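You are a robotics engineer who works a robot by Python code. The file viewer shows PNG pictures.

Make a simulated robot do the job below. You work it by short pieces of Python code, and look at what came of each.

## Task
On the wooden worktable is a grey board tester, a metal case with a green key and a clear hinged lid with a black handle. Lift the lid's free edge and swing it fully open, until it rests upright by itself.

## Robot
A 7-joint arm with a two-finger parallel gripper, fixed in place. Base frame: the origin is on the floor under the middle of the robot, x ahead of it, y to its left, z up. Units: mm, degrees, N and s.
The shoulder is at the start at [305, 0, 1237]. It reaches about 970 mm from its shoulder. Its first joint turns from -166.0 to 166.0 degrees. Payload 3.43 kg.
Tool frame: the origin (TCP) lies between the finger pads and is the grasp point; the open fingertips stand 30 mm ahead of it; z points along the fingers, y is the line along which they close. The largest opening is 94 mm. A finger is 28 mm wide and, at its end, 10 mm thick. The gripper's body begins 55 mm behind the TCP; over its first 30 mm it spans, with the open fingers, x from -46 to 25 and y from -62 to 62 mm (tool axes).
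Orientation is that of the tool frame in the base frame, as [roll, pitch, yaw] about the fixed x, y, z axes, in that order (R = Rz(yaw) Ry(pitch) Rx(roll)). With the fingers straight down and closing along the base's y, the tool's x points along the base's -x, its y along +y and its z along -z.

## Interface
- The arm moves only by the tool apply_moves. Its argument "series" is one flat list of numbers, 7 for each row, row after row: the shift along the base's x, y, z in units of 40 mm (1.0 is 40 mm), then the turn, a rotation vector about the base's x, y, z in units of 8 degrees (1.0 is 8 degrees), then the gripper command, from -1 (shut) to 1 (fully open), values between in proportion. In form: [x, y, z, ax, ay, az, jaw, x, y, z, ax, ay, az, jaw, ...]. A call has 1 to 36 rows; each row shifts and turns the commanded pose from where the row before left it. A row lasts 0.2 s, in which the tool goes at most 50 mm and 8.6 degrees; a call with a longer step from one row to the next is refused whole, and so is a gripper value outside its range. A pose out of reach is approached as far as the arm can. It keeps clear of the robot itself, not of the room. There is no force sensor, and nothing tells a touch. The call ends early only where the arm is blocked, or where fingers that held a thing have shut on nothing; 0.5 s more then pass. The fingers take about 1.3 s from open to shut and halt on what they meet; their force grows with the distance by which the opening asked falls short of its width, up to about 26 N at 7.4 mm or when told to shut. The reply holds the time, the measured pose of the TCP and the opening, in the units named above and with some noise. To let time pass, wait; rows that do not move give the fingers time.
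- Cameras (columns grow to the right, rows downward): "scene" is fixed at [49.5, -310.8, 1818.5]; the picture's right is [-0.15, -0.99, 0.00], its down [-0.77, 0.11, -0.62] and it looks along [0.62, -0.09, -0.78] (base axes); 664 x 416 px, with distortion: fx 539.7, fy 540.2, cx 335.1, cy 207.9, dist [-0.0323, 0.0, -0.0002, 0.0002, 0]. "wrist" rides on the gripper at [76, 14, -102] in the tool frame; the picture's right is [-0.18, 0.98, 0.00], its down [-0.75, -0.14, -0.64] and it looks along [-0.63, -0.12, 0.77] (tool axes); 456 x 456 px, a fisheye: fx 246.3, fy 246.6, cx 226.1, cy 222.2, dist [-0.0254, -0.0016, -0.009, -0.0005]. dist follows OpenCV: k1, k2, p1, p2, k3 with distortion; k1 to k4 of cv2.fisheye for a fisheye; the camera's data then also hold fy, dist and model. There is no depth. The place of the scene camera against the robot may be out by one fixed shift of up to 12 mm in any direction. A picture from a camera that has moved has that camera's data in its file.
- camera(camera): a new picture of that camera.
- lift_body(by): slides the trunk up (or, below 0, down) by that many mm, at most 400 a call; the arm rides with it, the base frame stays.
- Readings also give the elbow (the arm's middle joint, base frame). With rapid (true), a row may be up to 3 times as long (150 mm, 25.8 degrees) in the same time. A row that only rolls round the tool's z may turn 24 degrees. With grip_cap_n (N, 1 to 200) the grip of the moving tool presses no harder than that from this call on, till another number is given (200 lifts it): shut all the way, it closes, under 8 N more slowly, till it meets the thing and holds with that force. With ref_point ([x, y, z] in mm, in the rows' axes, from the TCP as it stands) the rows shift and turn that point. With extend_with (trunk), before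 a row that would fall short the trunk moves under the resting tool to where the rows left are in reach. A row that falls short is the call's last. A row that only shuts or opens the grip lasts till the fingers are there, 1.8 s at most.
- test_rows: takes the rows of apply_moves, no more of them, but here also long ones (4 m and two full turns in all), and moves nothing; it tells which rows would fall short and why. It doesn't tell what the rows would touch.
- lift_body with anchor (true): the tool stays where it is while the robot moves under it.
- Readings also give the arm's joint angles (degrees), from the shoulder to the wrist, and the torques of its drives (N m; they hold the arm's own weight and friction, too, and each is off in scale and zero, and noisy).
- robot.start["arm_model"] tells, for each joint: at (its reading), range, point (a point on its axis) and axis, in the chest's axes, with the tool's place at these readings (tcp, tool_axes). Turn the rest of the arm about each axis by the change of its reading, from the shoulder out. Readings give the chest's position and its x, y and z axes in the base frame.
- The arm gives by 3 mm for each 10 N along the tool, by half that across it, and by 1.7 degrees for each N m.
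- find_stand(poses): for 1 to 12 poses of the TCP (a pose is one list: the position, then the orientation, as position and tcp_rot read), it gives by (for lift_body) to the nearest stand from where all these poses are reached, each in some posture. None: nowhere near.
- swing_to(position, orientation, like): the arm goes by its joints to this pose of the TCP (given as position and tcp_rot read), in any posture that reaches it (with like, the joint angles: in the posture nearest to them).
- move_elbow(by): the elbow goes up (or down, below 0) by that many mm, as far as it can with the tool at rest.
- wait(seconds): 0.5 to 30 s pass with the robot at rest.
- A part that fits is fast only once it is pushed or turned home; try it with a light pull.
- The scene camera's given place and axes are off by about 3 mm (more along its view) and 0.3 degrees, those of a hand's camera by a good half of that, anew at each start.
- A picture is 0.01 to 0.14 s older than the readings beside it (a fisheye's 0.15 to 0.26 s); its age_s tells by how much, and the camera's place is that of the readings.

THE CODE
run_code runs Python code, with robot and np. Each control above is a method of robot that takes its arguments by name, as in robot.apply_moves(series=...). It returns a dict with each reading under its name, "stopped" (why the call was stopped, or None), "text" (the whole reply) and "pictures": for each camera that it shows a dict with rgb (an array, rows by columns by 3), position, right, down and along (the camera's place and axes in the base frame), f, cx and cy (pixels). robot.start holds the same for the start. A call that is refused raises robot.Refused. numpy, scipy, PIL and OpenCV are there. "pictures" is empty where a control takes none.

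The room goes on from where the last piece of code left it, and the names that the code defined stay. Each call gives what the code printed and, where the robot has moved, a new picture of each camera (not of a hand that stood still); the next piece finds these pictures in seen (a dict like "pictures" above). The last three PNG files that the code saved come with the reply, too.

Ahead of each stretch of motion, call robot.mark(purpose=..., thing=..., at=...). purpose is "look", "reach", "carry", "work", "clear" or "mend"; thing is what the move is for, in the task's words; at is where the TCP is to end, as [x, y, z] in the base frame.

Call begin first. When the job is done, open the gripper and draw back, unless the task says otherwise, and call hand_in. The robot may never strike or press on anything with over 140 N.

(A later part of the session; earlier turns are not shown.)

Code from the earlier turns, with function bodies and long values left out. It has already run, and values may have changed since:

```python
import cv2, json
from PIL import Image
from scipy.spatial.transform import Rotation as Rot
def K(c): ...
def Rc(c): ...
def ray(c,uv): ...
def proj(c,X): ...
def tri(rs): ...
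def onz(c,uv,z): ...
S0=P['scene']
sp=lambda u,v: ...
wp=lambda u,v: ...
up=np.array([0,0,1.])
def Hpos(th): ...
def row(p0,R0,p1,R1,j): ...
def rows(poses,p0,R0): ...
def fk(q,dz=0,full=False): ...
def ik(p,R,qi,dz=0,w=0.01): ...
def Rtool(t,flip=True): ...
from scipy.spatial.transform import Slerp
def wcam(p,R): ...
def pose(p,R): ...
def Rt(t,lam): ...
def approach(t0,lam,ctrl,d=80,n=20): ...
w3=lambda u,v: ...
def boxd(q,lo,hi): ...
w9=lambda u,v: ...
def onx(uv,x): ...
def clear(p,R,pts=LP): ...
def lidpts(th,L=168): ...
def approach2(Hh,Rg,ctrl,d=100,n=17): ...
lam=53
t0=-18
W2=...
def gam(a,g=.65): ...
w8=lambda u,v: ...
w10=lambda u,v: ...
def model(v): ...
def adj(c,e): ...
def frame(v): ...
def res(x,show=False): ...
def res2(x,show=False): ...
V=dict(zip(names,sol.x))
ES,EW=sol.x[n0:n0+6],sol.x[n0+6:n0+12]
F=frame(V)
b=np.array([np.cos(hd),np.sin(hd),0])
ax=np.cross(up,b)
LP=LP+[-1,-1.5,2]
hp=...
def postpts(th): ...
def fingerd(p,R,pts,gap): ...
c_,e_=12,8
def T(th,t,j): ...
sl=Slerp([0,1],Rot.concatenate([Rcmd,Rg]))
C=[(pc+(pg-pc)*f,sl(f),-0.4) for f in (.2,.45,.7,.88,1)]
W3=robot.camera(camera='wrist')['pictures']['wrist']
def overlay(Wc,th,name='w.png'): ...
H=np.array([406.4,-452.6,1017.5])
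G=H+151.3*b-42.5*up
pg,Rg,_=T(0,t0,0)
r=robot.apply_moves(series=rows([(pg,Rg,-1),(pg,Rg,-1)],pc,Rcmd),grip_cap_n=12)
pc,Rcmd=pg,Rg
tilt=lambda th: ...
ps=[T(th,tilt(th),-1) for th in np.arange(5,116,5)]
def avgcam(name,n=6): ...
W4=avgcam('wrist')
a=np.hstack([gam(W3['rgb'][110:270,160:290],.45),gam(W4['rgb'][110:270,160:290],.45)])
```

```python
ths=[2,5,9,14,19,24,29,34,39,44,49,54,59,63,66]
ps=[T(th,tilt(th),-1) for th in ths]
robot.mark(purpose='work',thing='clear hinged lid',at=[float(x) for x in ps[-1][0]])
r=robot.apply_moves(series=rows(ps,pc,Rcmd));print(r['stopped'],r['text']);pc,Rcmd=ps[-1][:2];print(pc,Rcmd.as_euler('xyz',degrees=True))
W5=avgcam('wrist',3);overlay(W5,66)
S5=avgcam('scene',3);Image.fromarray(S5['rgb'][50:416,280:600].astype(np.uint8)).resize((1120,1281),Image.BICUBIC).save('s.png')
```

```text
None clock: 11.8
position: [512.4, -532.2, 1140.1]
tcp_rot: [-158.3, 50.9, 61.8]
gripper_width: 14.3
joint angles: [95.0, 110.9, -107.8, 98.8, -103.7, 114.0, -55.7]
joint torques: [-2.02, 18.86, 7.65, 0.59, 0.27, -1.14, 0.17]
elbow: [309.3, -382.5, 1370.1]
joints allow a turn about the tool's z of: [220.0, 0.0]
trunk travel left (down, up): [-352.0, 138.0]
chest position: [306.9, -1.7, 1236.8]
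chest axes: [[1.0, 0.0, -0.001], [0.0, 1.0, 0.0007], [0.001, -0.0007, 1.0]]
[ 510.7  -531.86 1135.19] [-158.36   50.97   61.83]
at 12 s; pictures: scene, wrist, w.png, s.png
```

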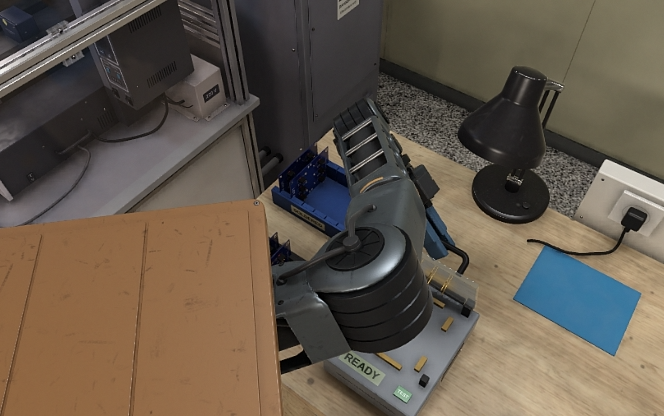

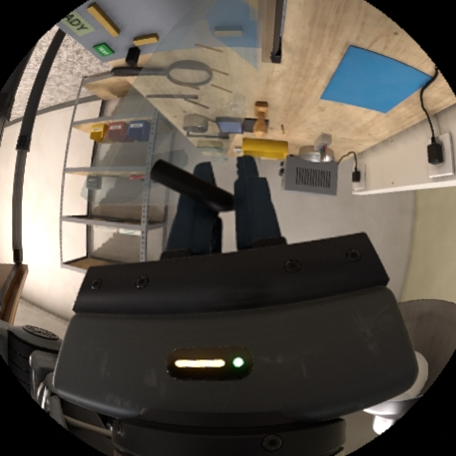

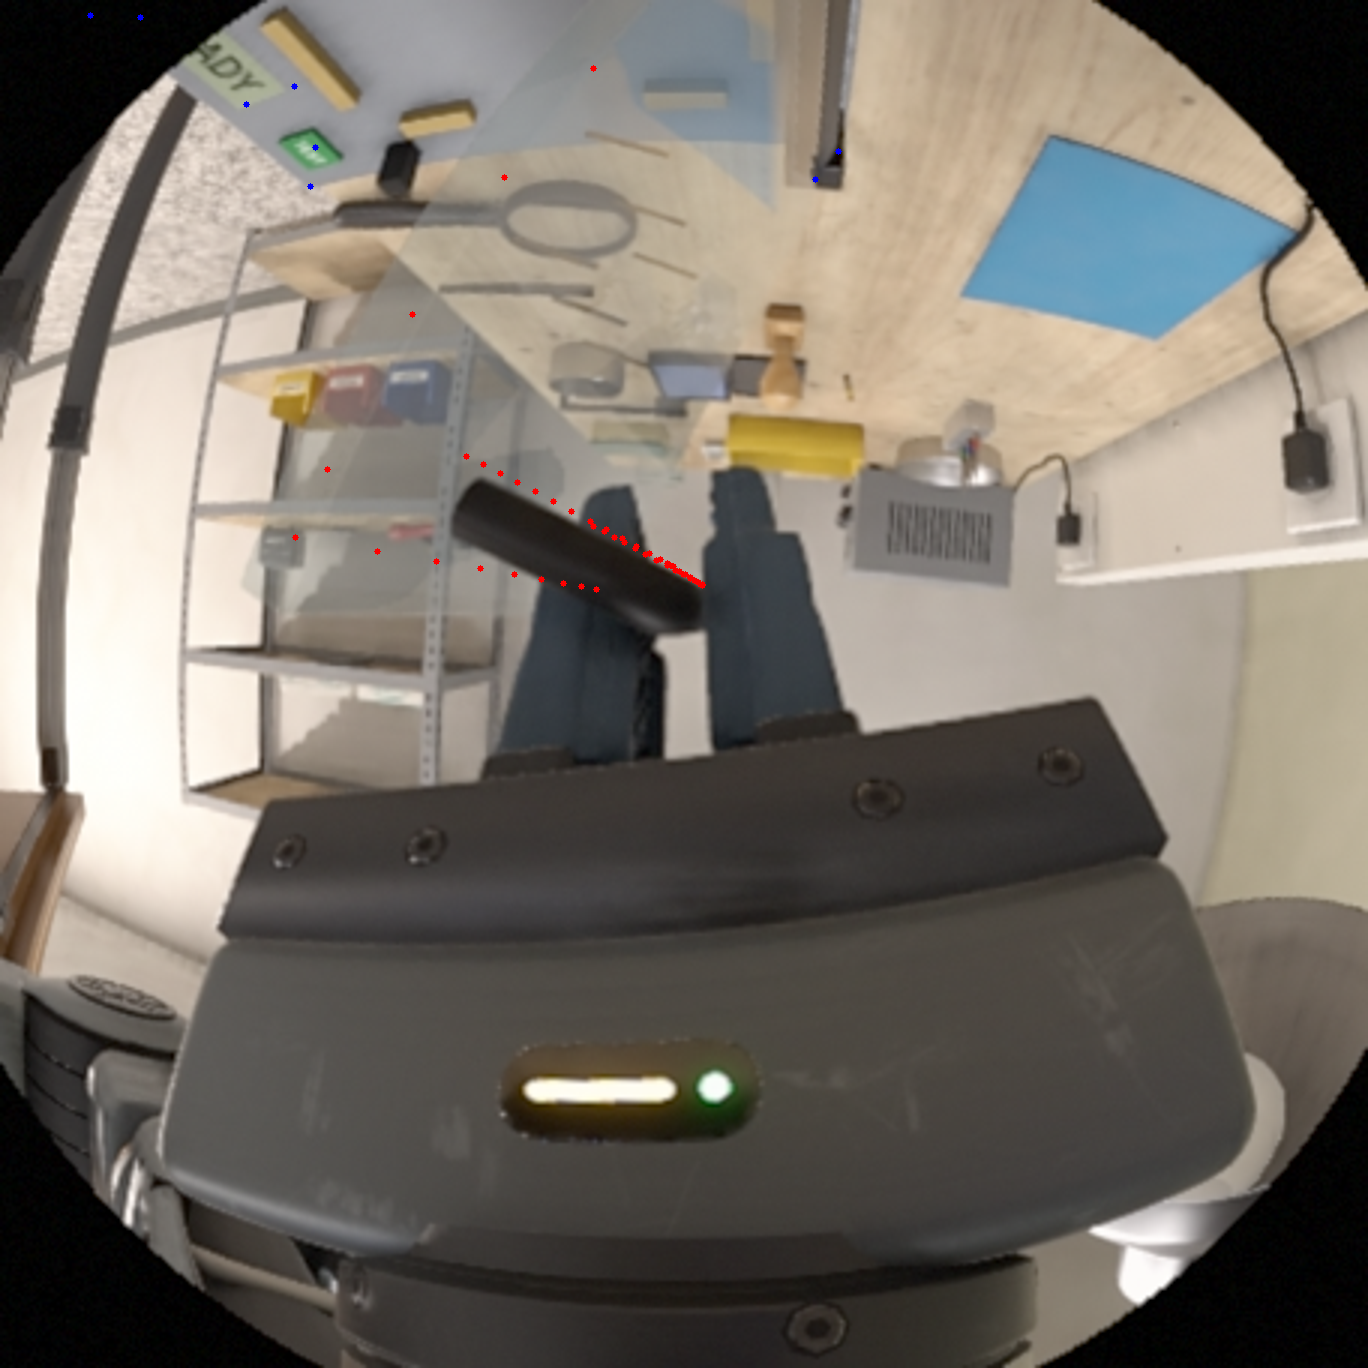

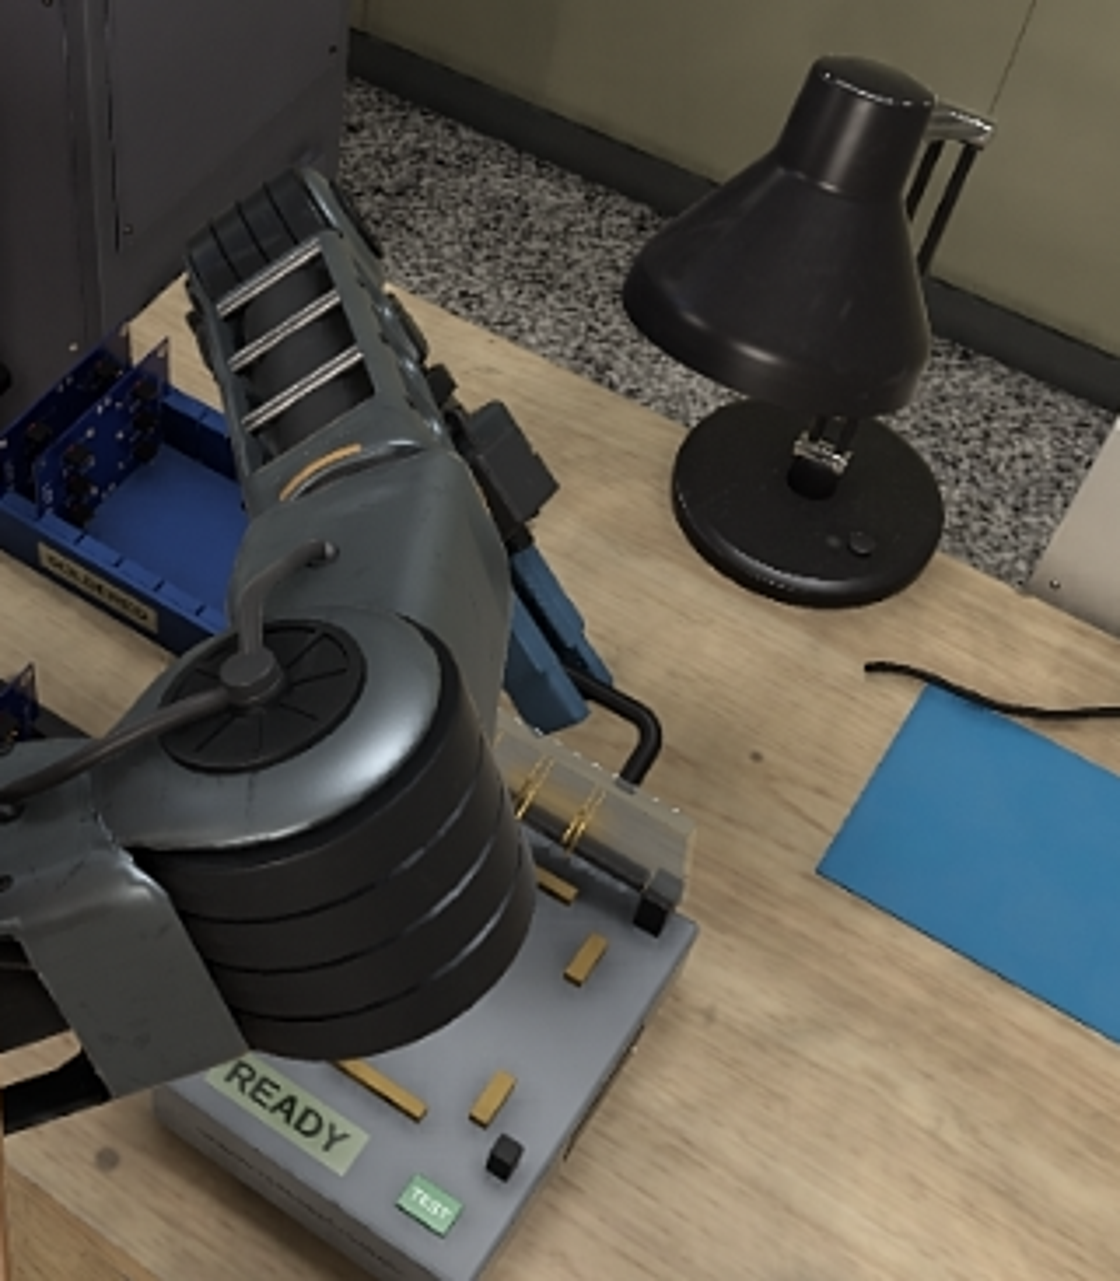

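```python
H=np.array([406.4,-452.6,1018.5]);G=H+152*b-38*up
s35=lambda u,v:(280+(u+.5)/3.5-.5,50+(v+.5)/3.5-.5)
for th in (62,64,66,68): print(th,T(th,tilt(66),0)[0])
im=np.array(Image.fromarray(gam(W5['rgb'])).resize((1368,1368),Image.BICUBIC));c=adj(W5,EW)
for u,v in proj(c,LP[:60]): cv2.circle(im,(int(u*3+1),int(v*3+1)),3,(0,255,0),-1)
Rr=Rot.from_rotvec(ax*np.radians(68))
lp=np.array([H-G+s_*ax*a+up*z for a,z in hp for s_ in(1,-1)]+[-b*169.3+ax*a+up*4 for a in np.linspace(-79.7,79.7,9)]+[-b*u+s_*ax*79.7+up*4 for u in np.linspace(20,160,8) for s_ in (1,-1)])
for u,v in proj(c,G+Rr.apply(lp)): cv2.circle(im,(int(u*3+1),int(v*3+1)),3,(255,0,0),-1)
Image.fromarray(im).save('w.png')
def sover(S,th,p,R,name='s.png'):
    im=np.array(Image.fromarray(gam(S['rgb'][110:330,360:560])).resize((1200,1320),Image.BICUBIC));c=adj(S0,ES)
    px=lambda X:[(int((u-360+.5)*6),int((v-110+.5)*6)) for u,v in proj(c,X)]
    for q in px(G+Rot.from_rotvec(ax*np.radians(th)).apply(lp)): cv2.circle(im,q,2,(255,0,0),-1)
    for q in px(LP[:60]): cv2.circle(im,q,2,(0,255,0),-1)
    for q in px(p+R.apply([[x,y,z] for x in(-46,25) for y in(-56,56) for z in(-102,-53)])): cv2.circle(im,q,4,(255,255,0),-1)
    Image.fromarray(im).save(name)
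sover(S5,68,np.array(r['position']),Rcmd)
tilt2=lambda th:tilt(66)+(30-tilt(66))*(th-68)/(105-68)
for th in range(70,116,5):
    p,R,_=T(th,tilt2(th),0);print(th,p,clear(p,R),clear(p,R,lidpts(th,169.5)).min())
```

```text
62 [ 500.58 -521.63 1137.23]
64 [ 504.33 -525.42 1138.46]
66 [ 508.1  -529.23 1139.5 ]
68 [ 511.9  -533.07 1140.35]
70 [ 515.77 -536.98 1140.99] [ 34.  66.  84. 139.] 21.0
75 [ 525.5  -546.81 1141.77] [ 24.  53.  74. 131.] 20.0
80 [ 535.24 -556.65 1141.35] [ 17.  42.  66. 124.] 18.0
85 [ 544.91 -566.43 1139.73] [ 14.  33.  59. 119.] 16.0
90 [ 554.45 -576.07 1136.92] [ 13.  25.  53. 115.] 14.0
95 [ 563.79 -585.51 1132.95] [ 13.  20.  49. 113.] 12.0
100 [ 572.85 -594.66 1127.85] [ 12.  18.  47. 112.] 10.0
105 [ 581.57 -603.47 1121.66] [ 11.  18.  46. 113.] 9.0
110 [ 589.88 -611.87 1114.41] [ 10.  21.  47. 116.] 7.0
115 [ 597.71 -619.78 1106.17] [ 10.  27.  50. 121.] 5.0
at 12 s; pictures: w.png, s.png
```

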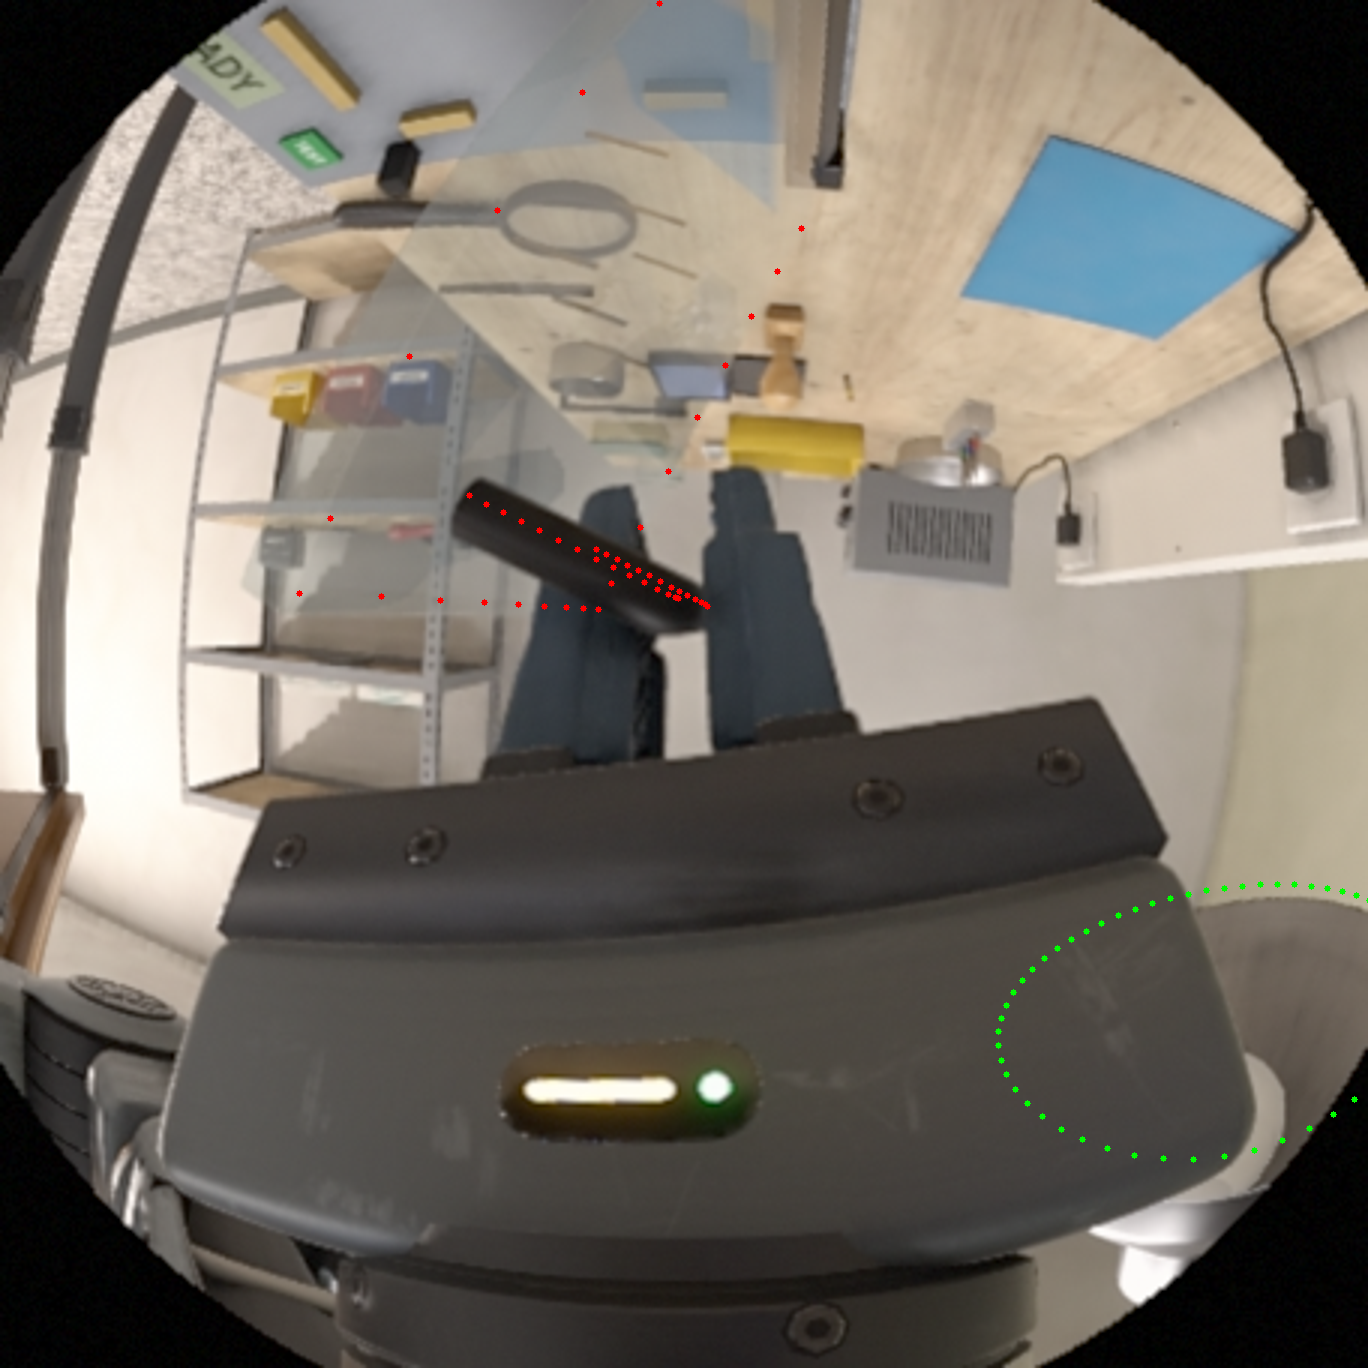

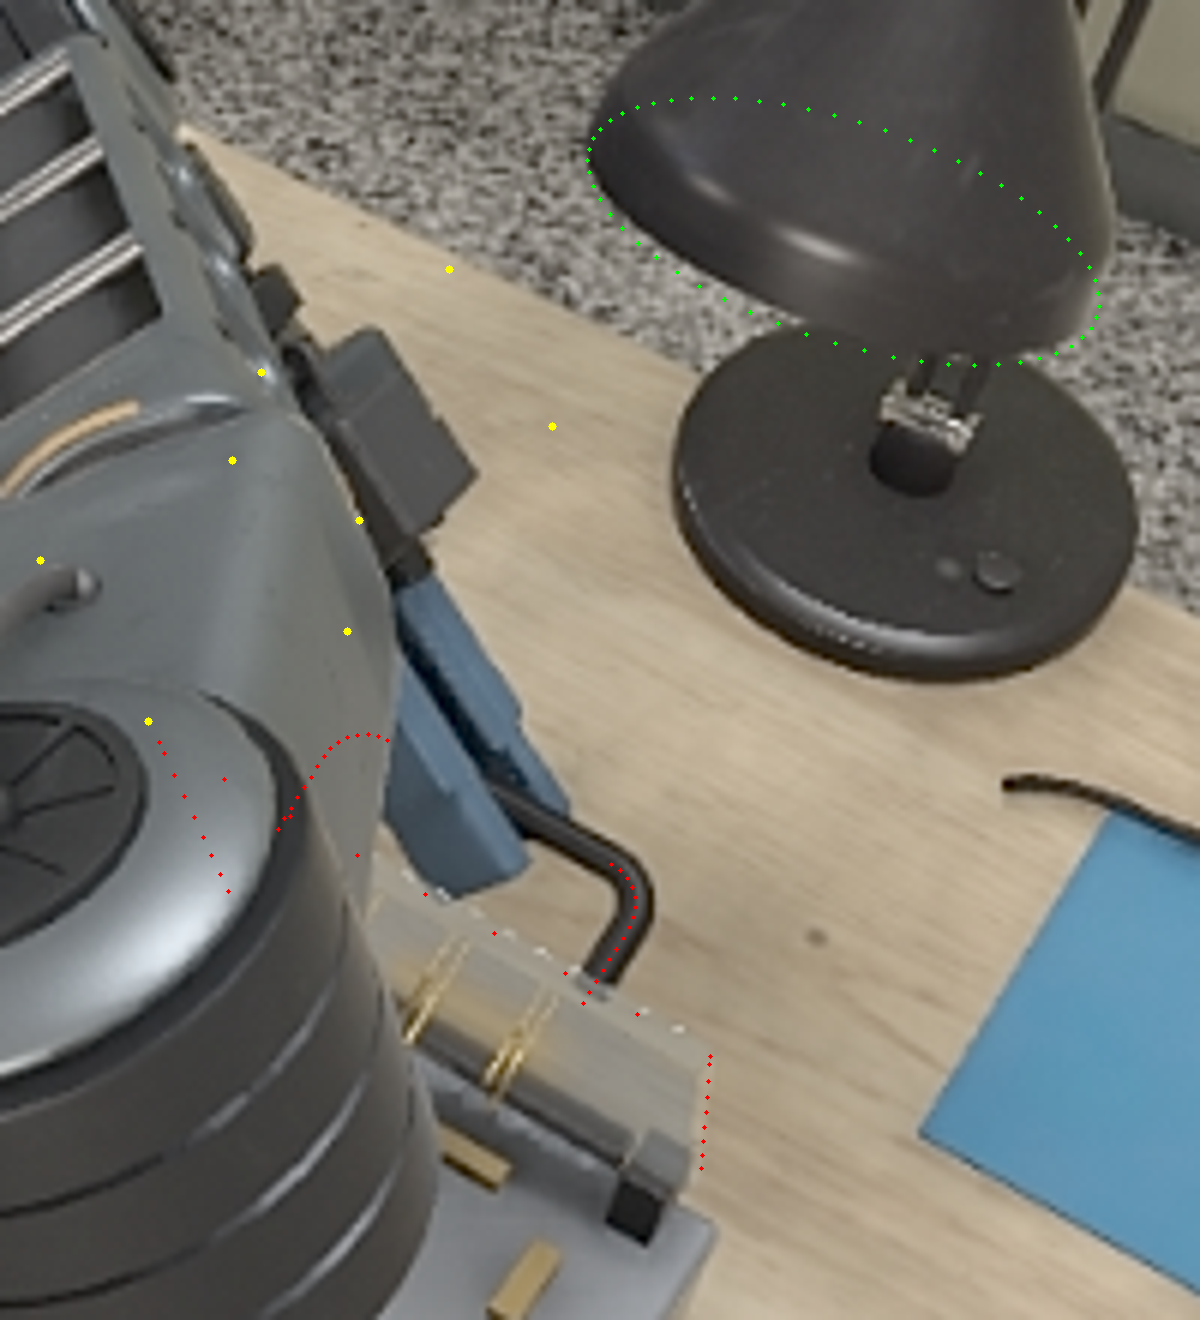

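```python
tilt2=lambda th:tilt(66)+(32-tilt(66))*(th-68)/(105-68)
pc=np.array([511.2,-532.4,1137.0])
ps=[T(th,tilt2(th),-1) for th in (71,75,80,85,89,91)]+[T(93,tilt2(93),-0.45)]
t=robot.test_rows(series=rows(ps+[T(th,tilt2(th),-0.45) for th in (98,103,108,113)],pc,Rcmd))['text'];print(t)
if t.startswith('every'):
    robot.mark(purpose='work',thing='clear hinged lid',at=[float(x) for x in ps[-1][0]])
    r=robot.apply_moves(series=rows(ps,pc,Rcmd));print(r['stopped'],r['text']);pc,Rcmd=ps[-1][:2];print(pc,Rcmd.as_euler('xyz',degrees=True))
def wover(Wc,th):
    im=np.array(Image.fromarray(gam(Wc['rgb'])).resize((1368,1368),Image.BICUBIC));c=adj(Wc,EW)
    for u,v in proj(c,G+Rot.from_rotvec(ax*np.radians(th)).apply(lp)): cv2.circle(im,(int(u*3+1),int(v*3+1)),2,(255,0,0),-1)
    Image.fromarray(im).save('w.png')
W6=avgcam('wrist',3);S6=avgcam('scene',3);wover(W6,93);sover(S6,93,np.array(r['position']),Rcmd)
```

```text
every row is in reach
None clock: 13.8
position: [562.1, -582.5, 1133.9]
tcp_rot: [-141.1, 46.2, 74.7]
gripper_width: 25.6
joint angles: [80.8, 110.6, -120.3, 75.4, -98.8, 111.7, -74.3]
joint torques: [-0.94, 27.58, 7.57, -1.86, -0.45, 0.34, 0.09]
elbow: [396.3, -376.3, 1359.5]
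joints allow a turn about the tool's z of: [240.0, -60.0]
trunk travel left (down, up): [-352.0, 138.0]
chest position: [307.3, -2.0, 1236.3]
chest axes: [[1.0, 0.0, -0.0013], [0.0, 1.0, 0.001], [0.0013, -0.001, 1.0]]
[ 560.16 -581.83 1134.63] [-141.01   45.89   74.87]
at 14 s; pictures: scene, wrist, w.png, s.png
```

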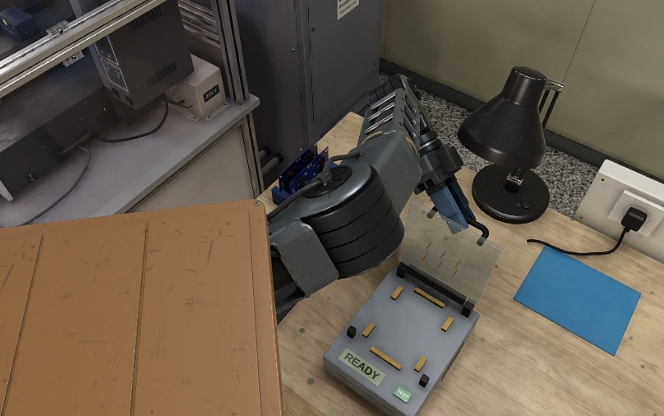

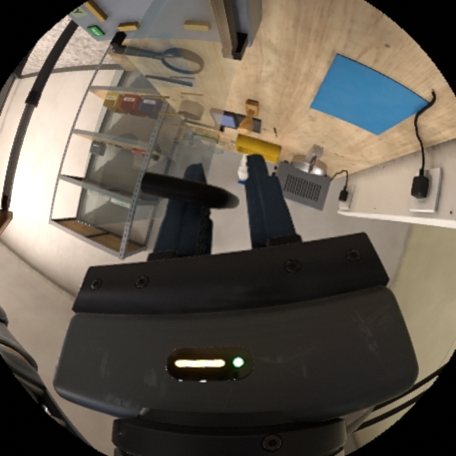

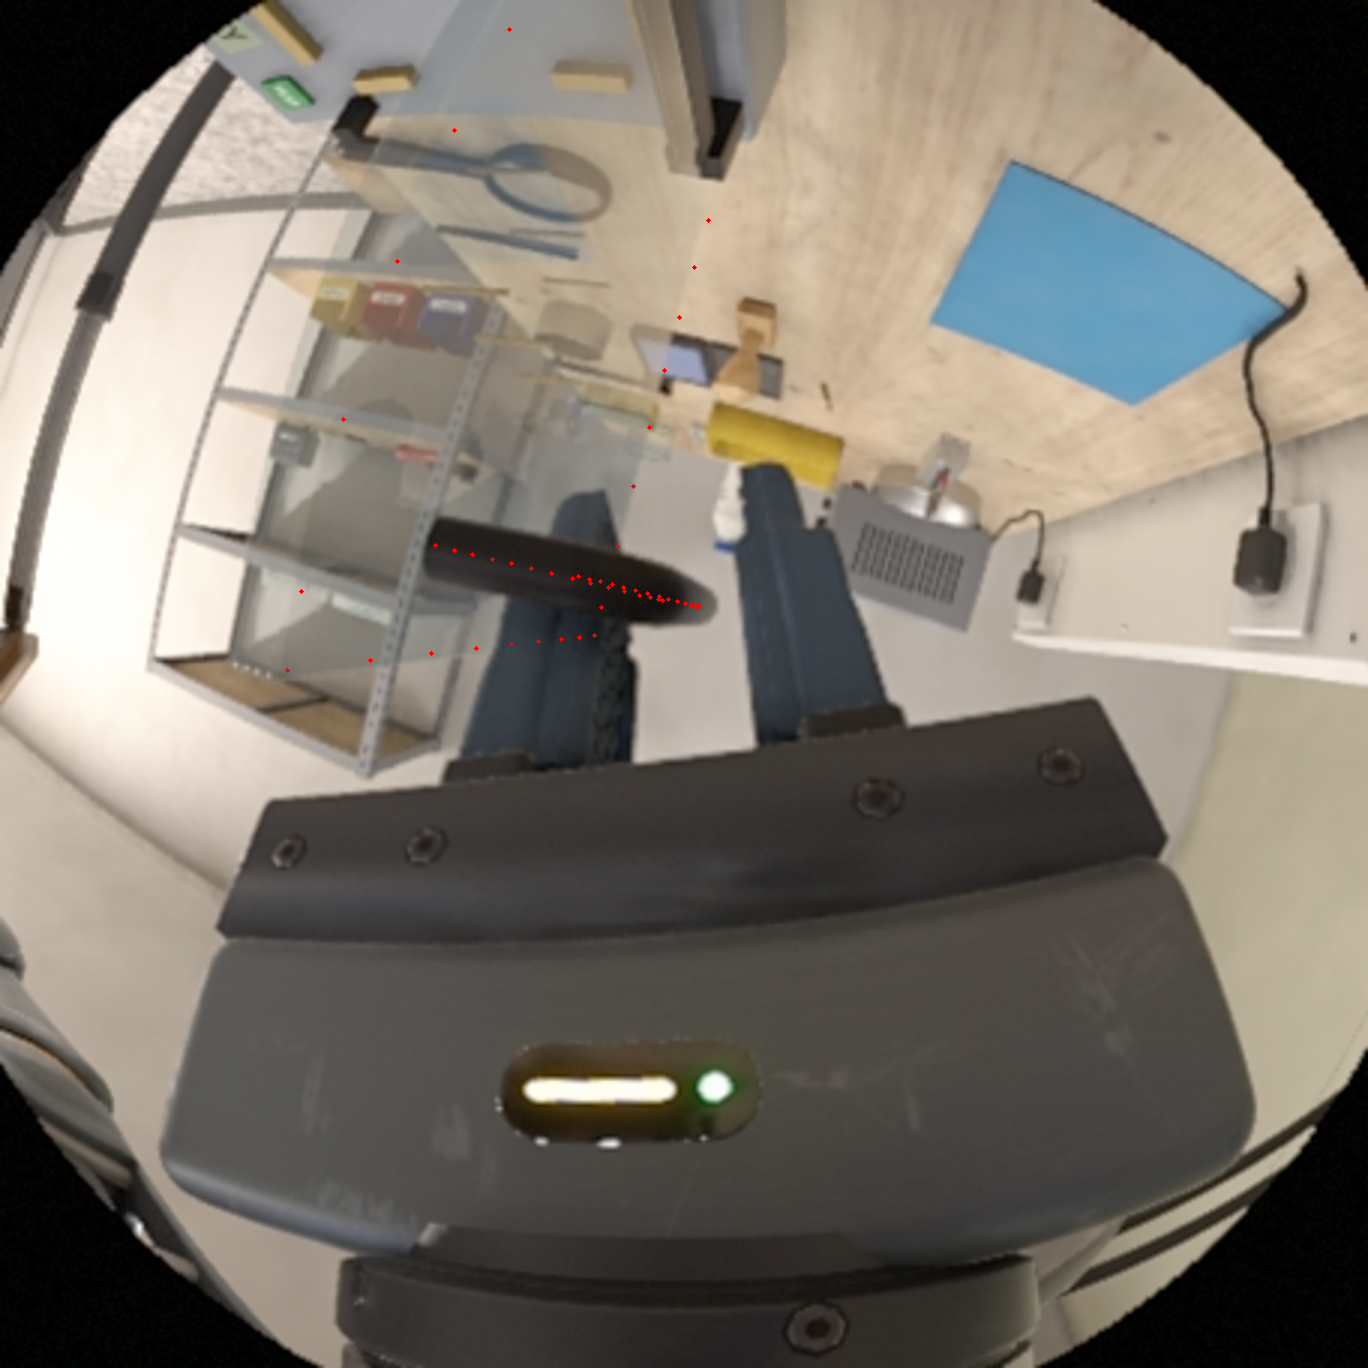

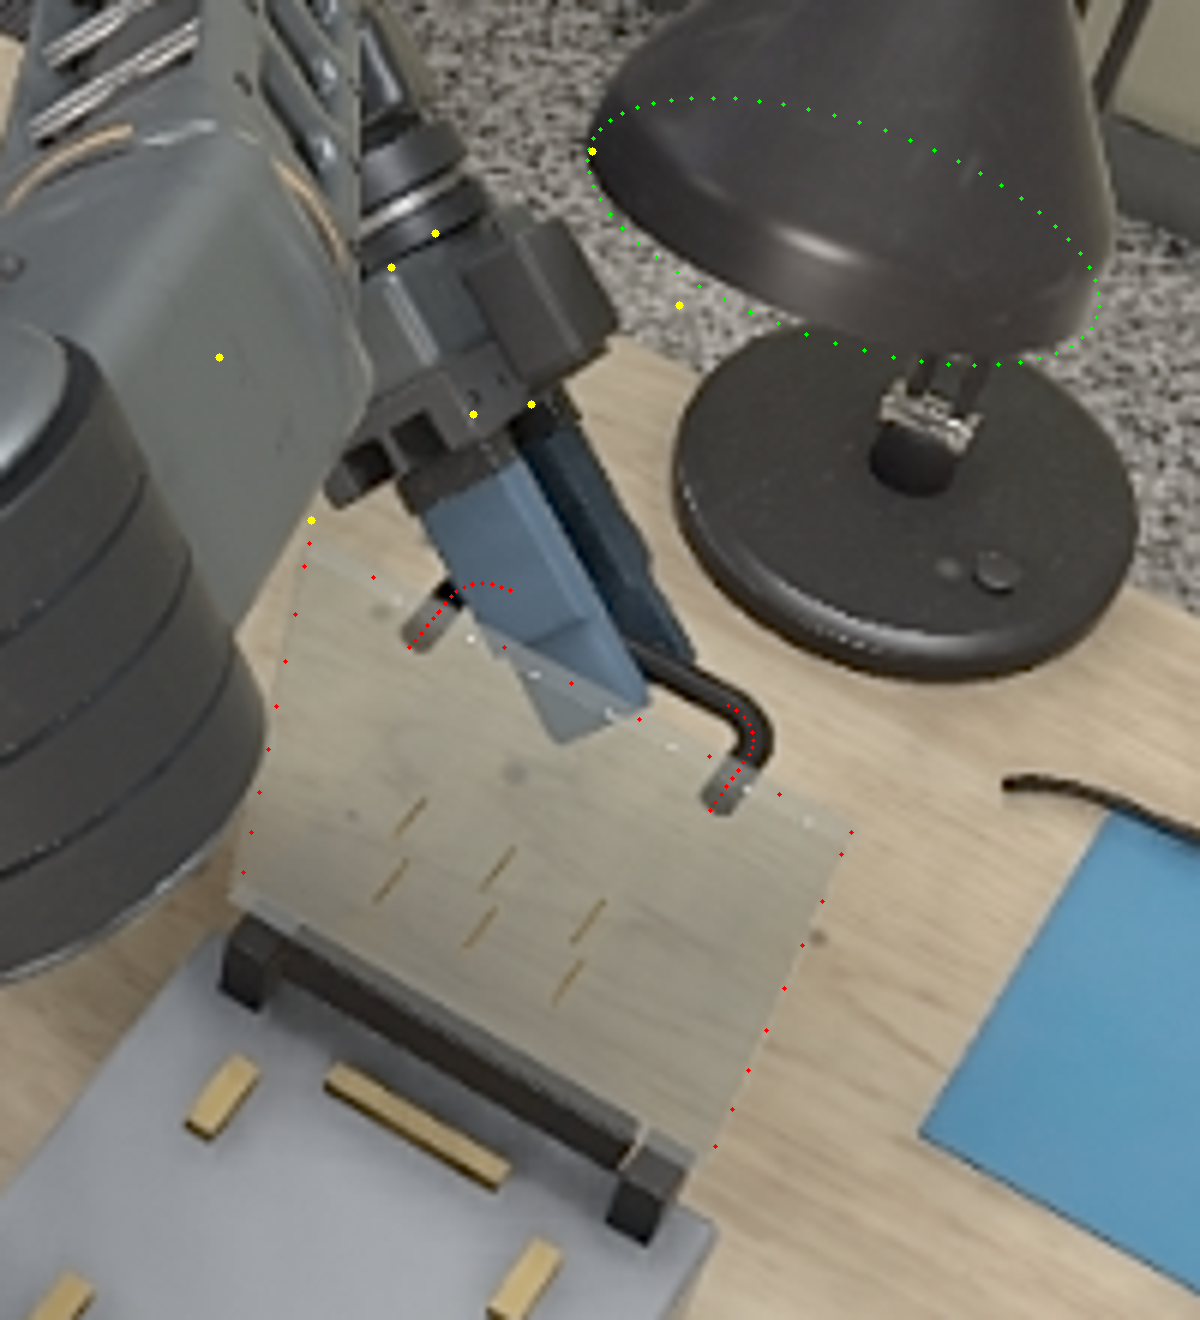

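```python
W7=avgcam('wrist',3)
a=np.vstack([gam(W6['rgb'][150:240,120:300],.5),gam(W7['rgb'][150:240,120:300],.5)])
Image.fromarray(a).resize((1260,1260),Image.BICUBIC).save('w.png')
print(np.abs(W7['rgb']-W6['rgb'])[170:215,130:250].mean())
```

```text
2.8427983539094646
at 14 s; pictures: w.png
```

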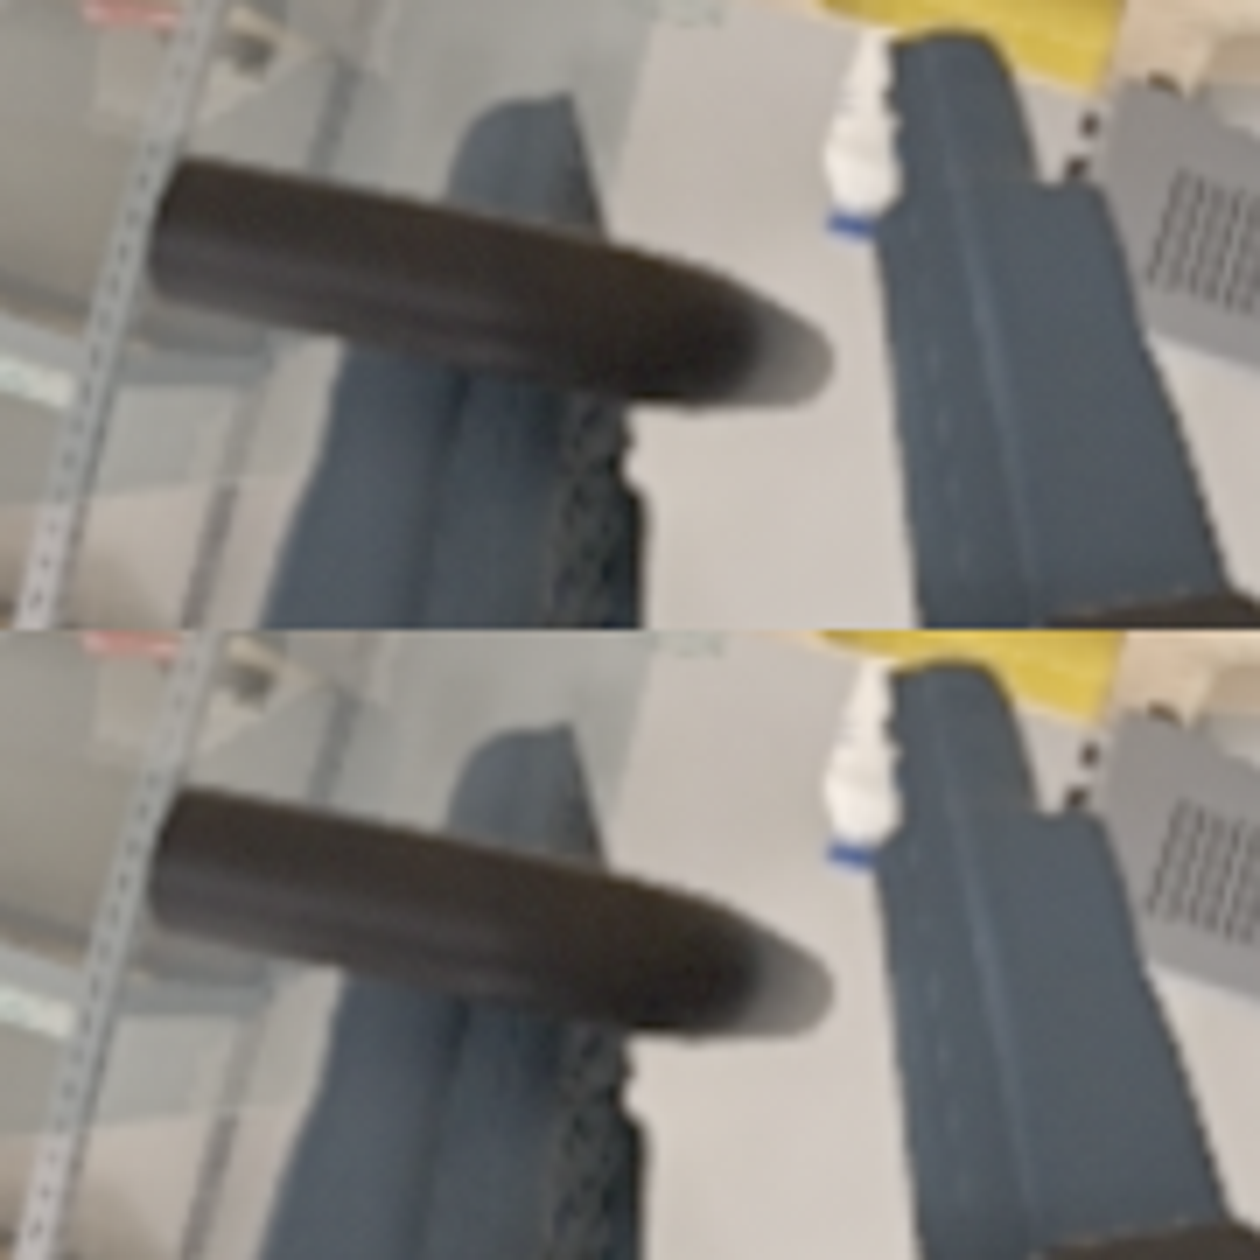

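```python
from scipy.ndimage import map_coordinates
def lidang(S):
    g=S['rgb'].astype(float).mean(2);c=adj(S0,ES);pts=np.array([H-G+ax*a+up*dz for a in np.linspace(-33,-22,8) for dz in (-3.5,-2,0,2,3.5)]);tt=np.arange(80,125,.1);sc=[]
    for th in tt:
        uv=proj(c,G+Rot.from_rotvec(ax*np.radians(th)).apply(pts));sc.append(map_coordinates(g,[uv[:,1],uv[:,0]],order=1).mean())
    return round(tt[np.argmin(sc)],1)
def shift(S,box):
    y0,y1,x0,x1=box;f=lambda X:X['rgb'][y0:y1,x0:x1].astype(np.float32).mean(2)
    return cv2.findTransformECC(f(S0),f(S),np.eye(2,3,dtype=np.float32),cv2.MOTION_TRANSLATION)[1][:,2]
print(lidang(S6),shift(S6,(352,410,335,415)))
def step(th):
    global pc,Rcmd,r,Sx
    p,R,j=T(th,tilt2(th),-0.45);sl=Slerp([0,1],Rot.concatenate([Rcmd,R]))
    robot.mark(purpose='work',thing='clear hinged lid',at=[float(x) for x in p])
    r=robot.apply_moves(series=rows([((p+pc)/2,sl(.5),j),(p,R,j)],pc,Rcmd));pc,Rcmd=p,R
    Sx=avgcam('scene',3)
    print(th,r['stopped'],'lid',lidang(Sx),'dev',R.inv().apply(np.array(r['position'])-p),r['gripper_width'],r['joint torques'],'case',shift(Sx,(352,410,335,415)))
step(99)
Wx=avgcam('wrist',3);wover(Wx,lidang(Sx));sover(Sx,lidang(Sx),pc,Rcmd)
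```

```text
122.1 [ 0.09 -0.08]
99 None lid 122.1 dev [ 1.08 -0.63 -0.86] 25.7 [-1.46, 28.54, 7.14, -1.84, -0.51, 0.14, 0.13] case [ 0.08 -0.04]
at 15 s; pictures: scene, wrist, w.png, s.png
```

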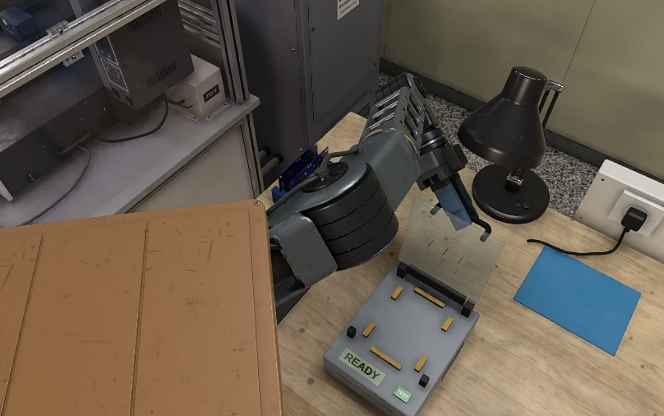

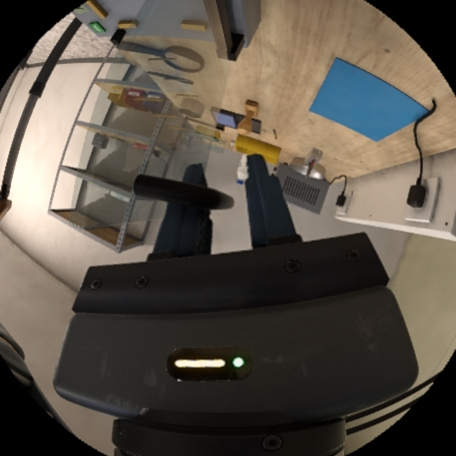

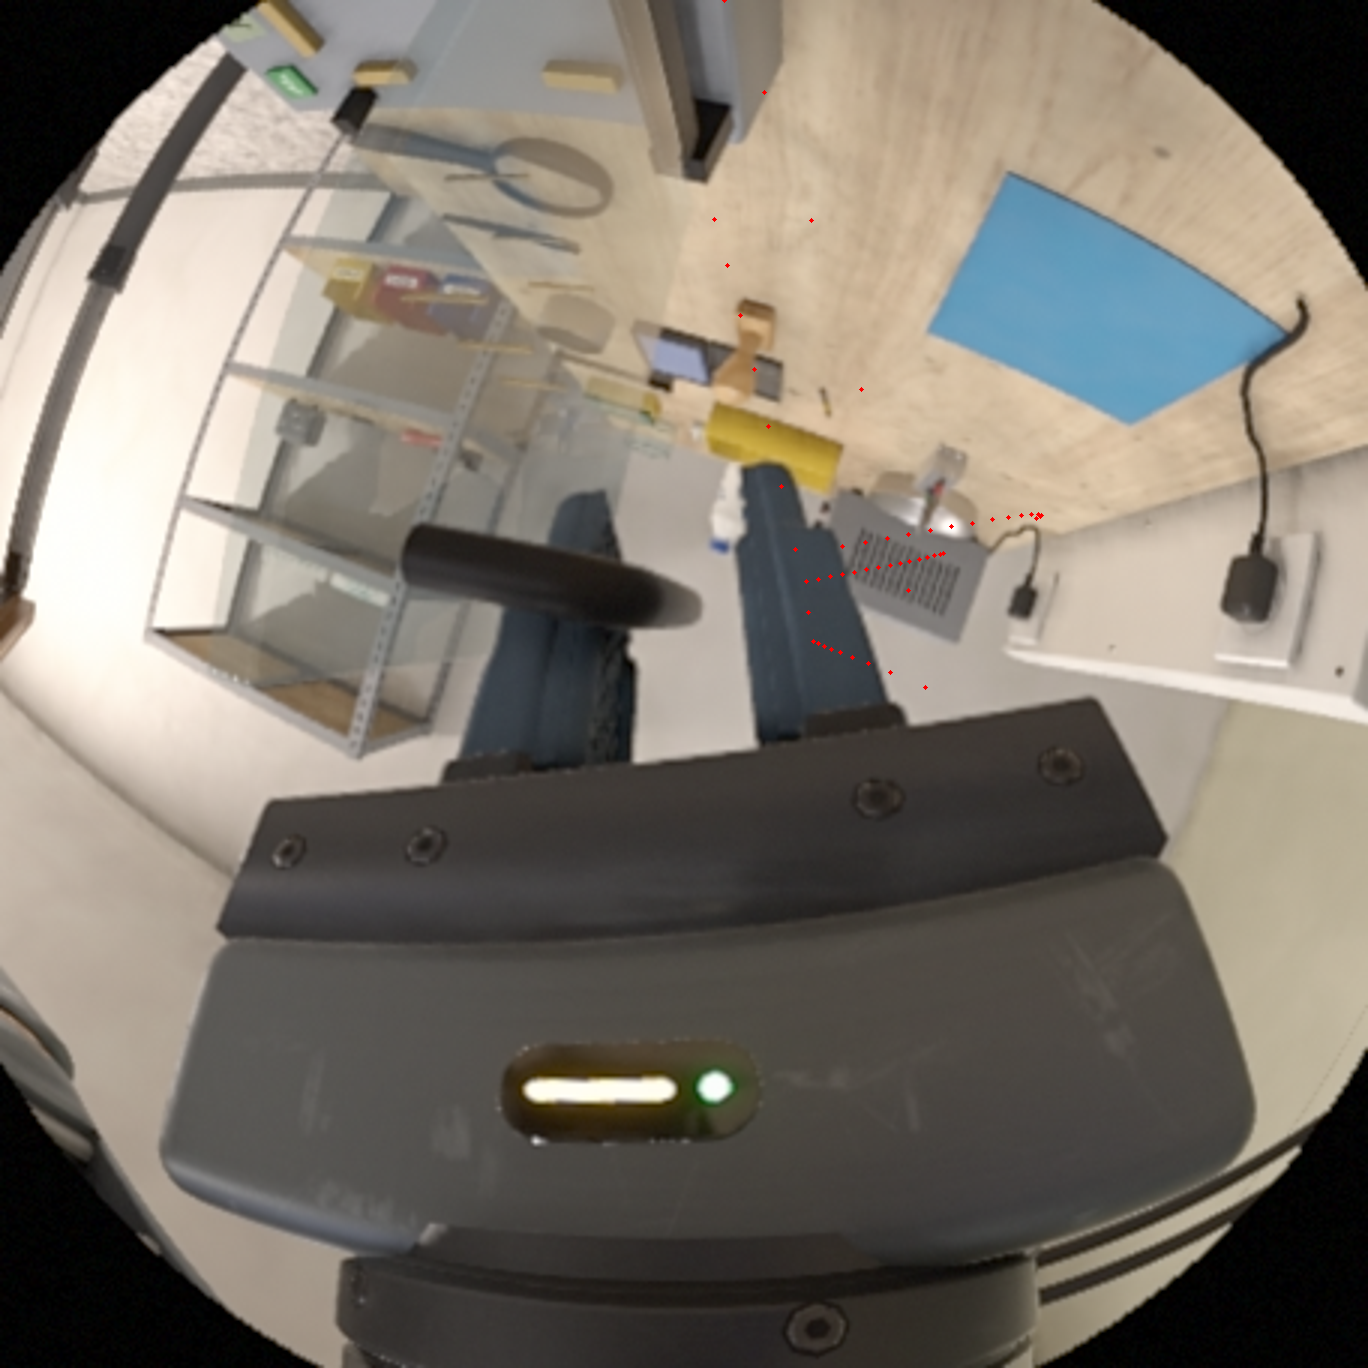

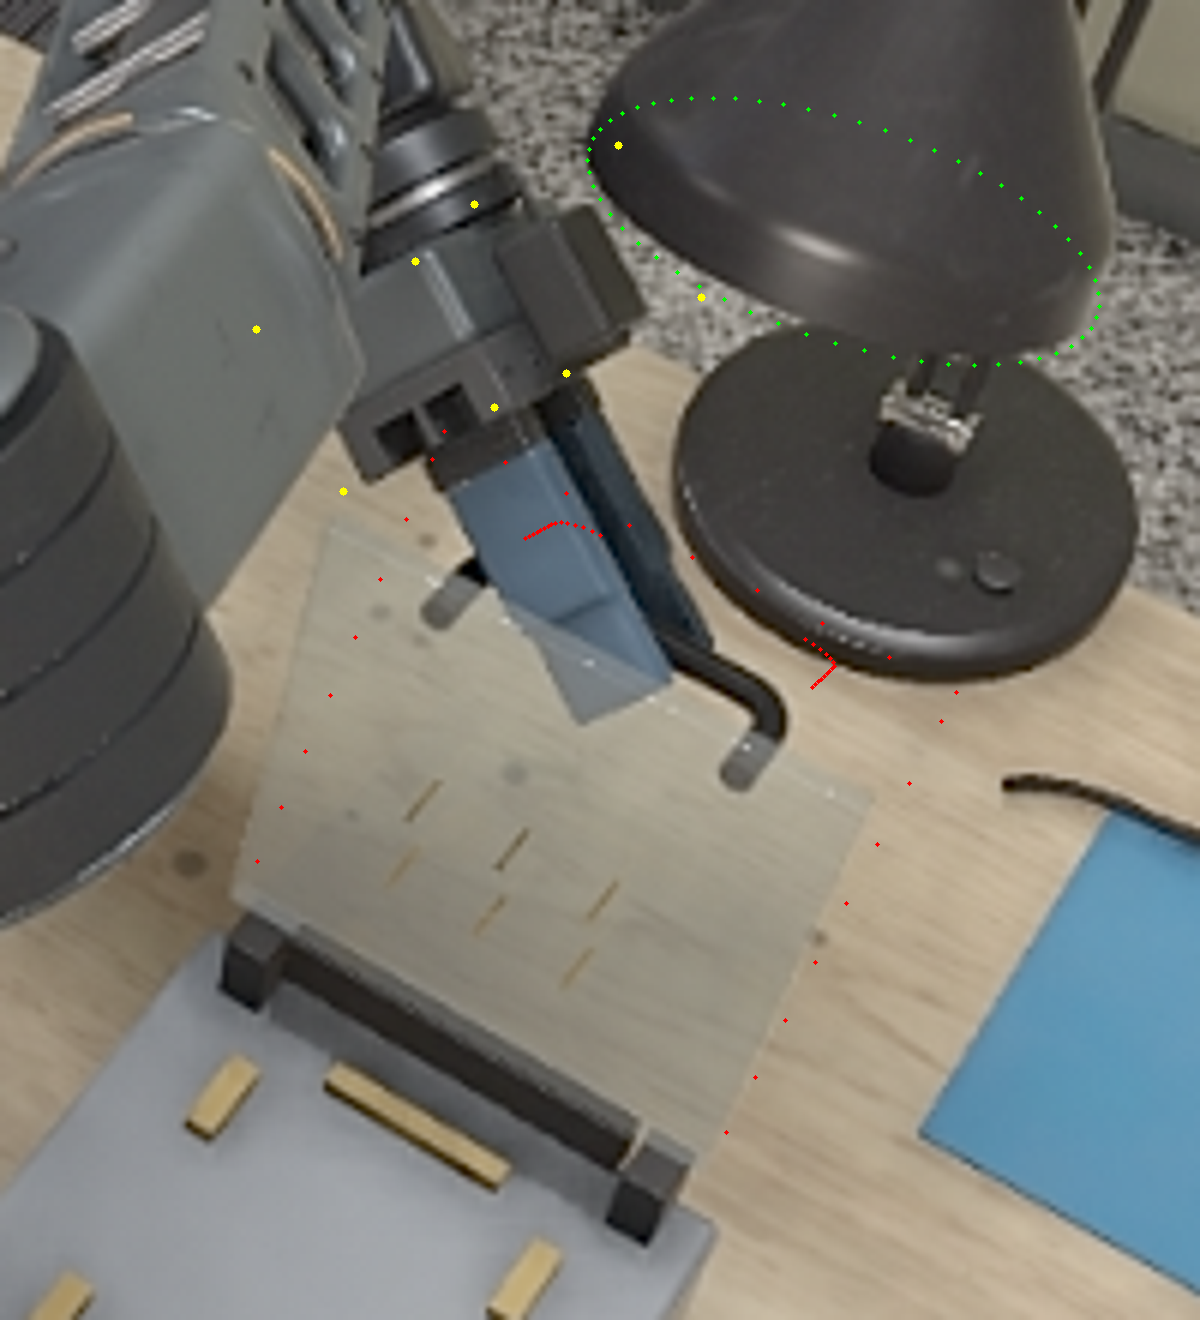

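```python
def lidang(S):
    g=S['rgb'].astype(float).mean(2)/(S0['rgb'].astype(float).mean(2)+5);c=adj(S0,ES);pts=np.array([H-G+ax*a+up*dz for a in np.linspace(-33,-22,8) for dz in np.linspace(-6,6,7)]);tt=np.arange(80,118,.1);sc=[]
    for th in tt:
        uv=proj(c,G+Rot.from_rotvec(ax*np.radians(th)).apply(pts));sc.append(map_coordinates(g,[uv[:,1],uv[:,0]],order=1).mean())
    return round(tt[np.argmin(sc)],1)
print(lidang(S6),lidang(Sx))
step(103)
Wx=avgcam('wrist',3);wover(Wx,lidang(Sx));sover(Sx,lidang(Sx),pc,Rcmd)
```

```text
93.3 97.3
103 None lid 101.5 dev [0.29 0.85 0.87] 25.3 [-1.28, 28.8, 6.44, -2.17, -0.53, 0.31, 0.03] case [0.1  0.01]
at 15 s; pictures: scene, wrist, w.png, s.png
```

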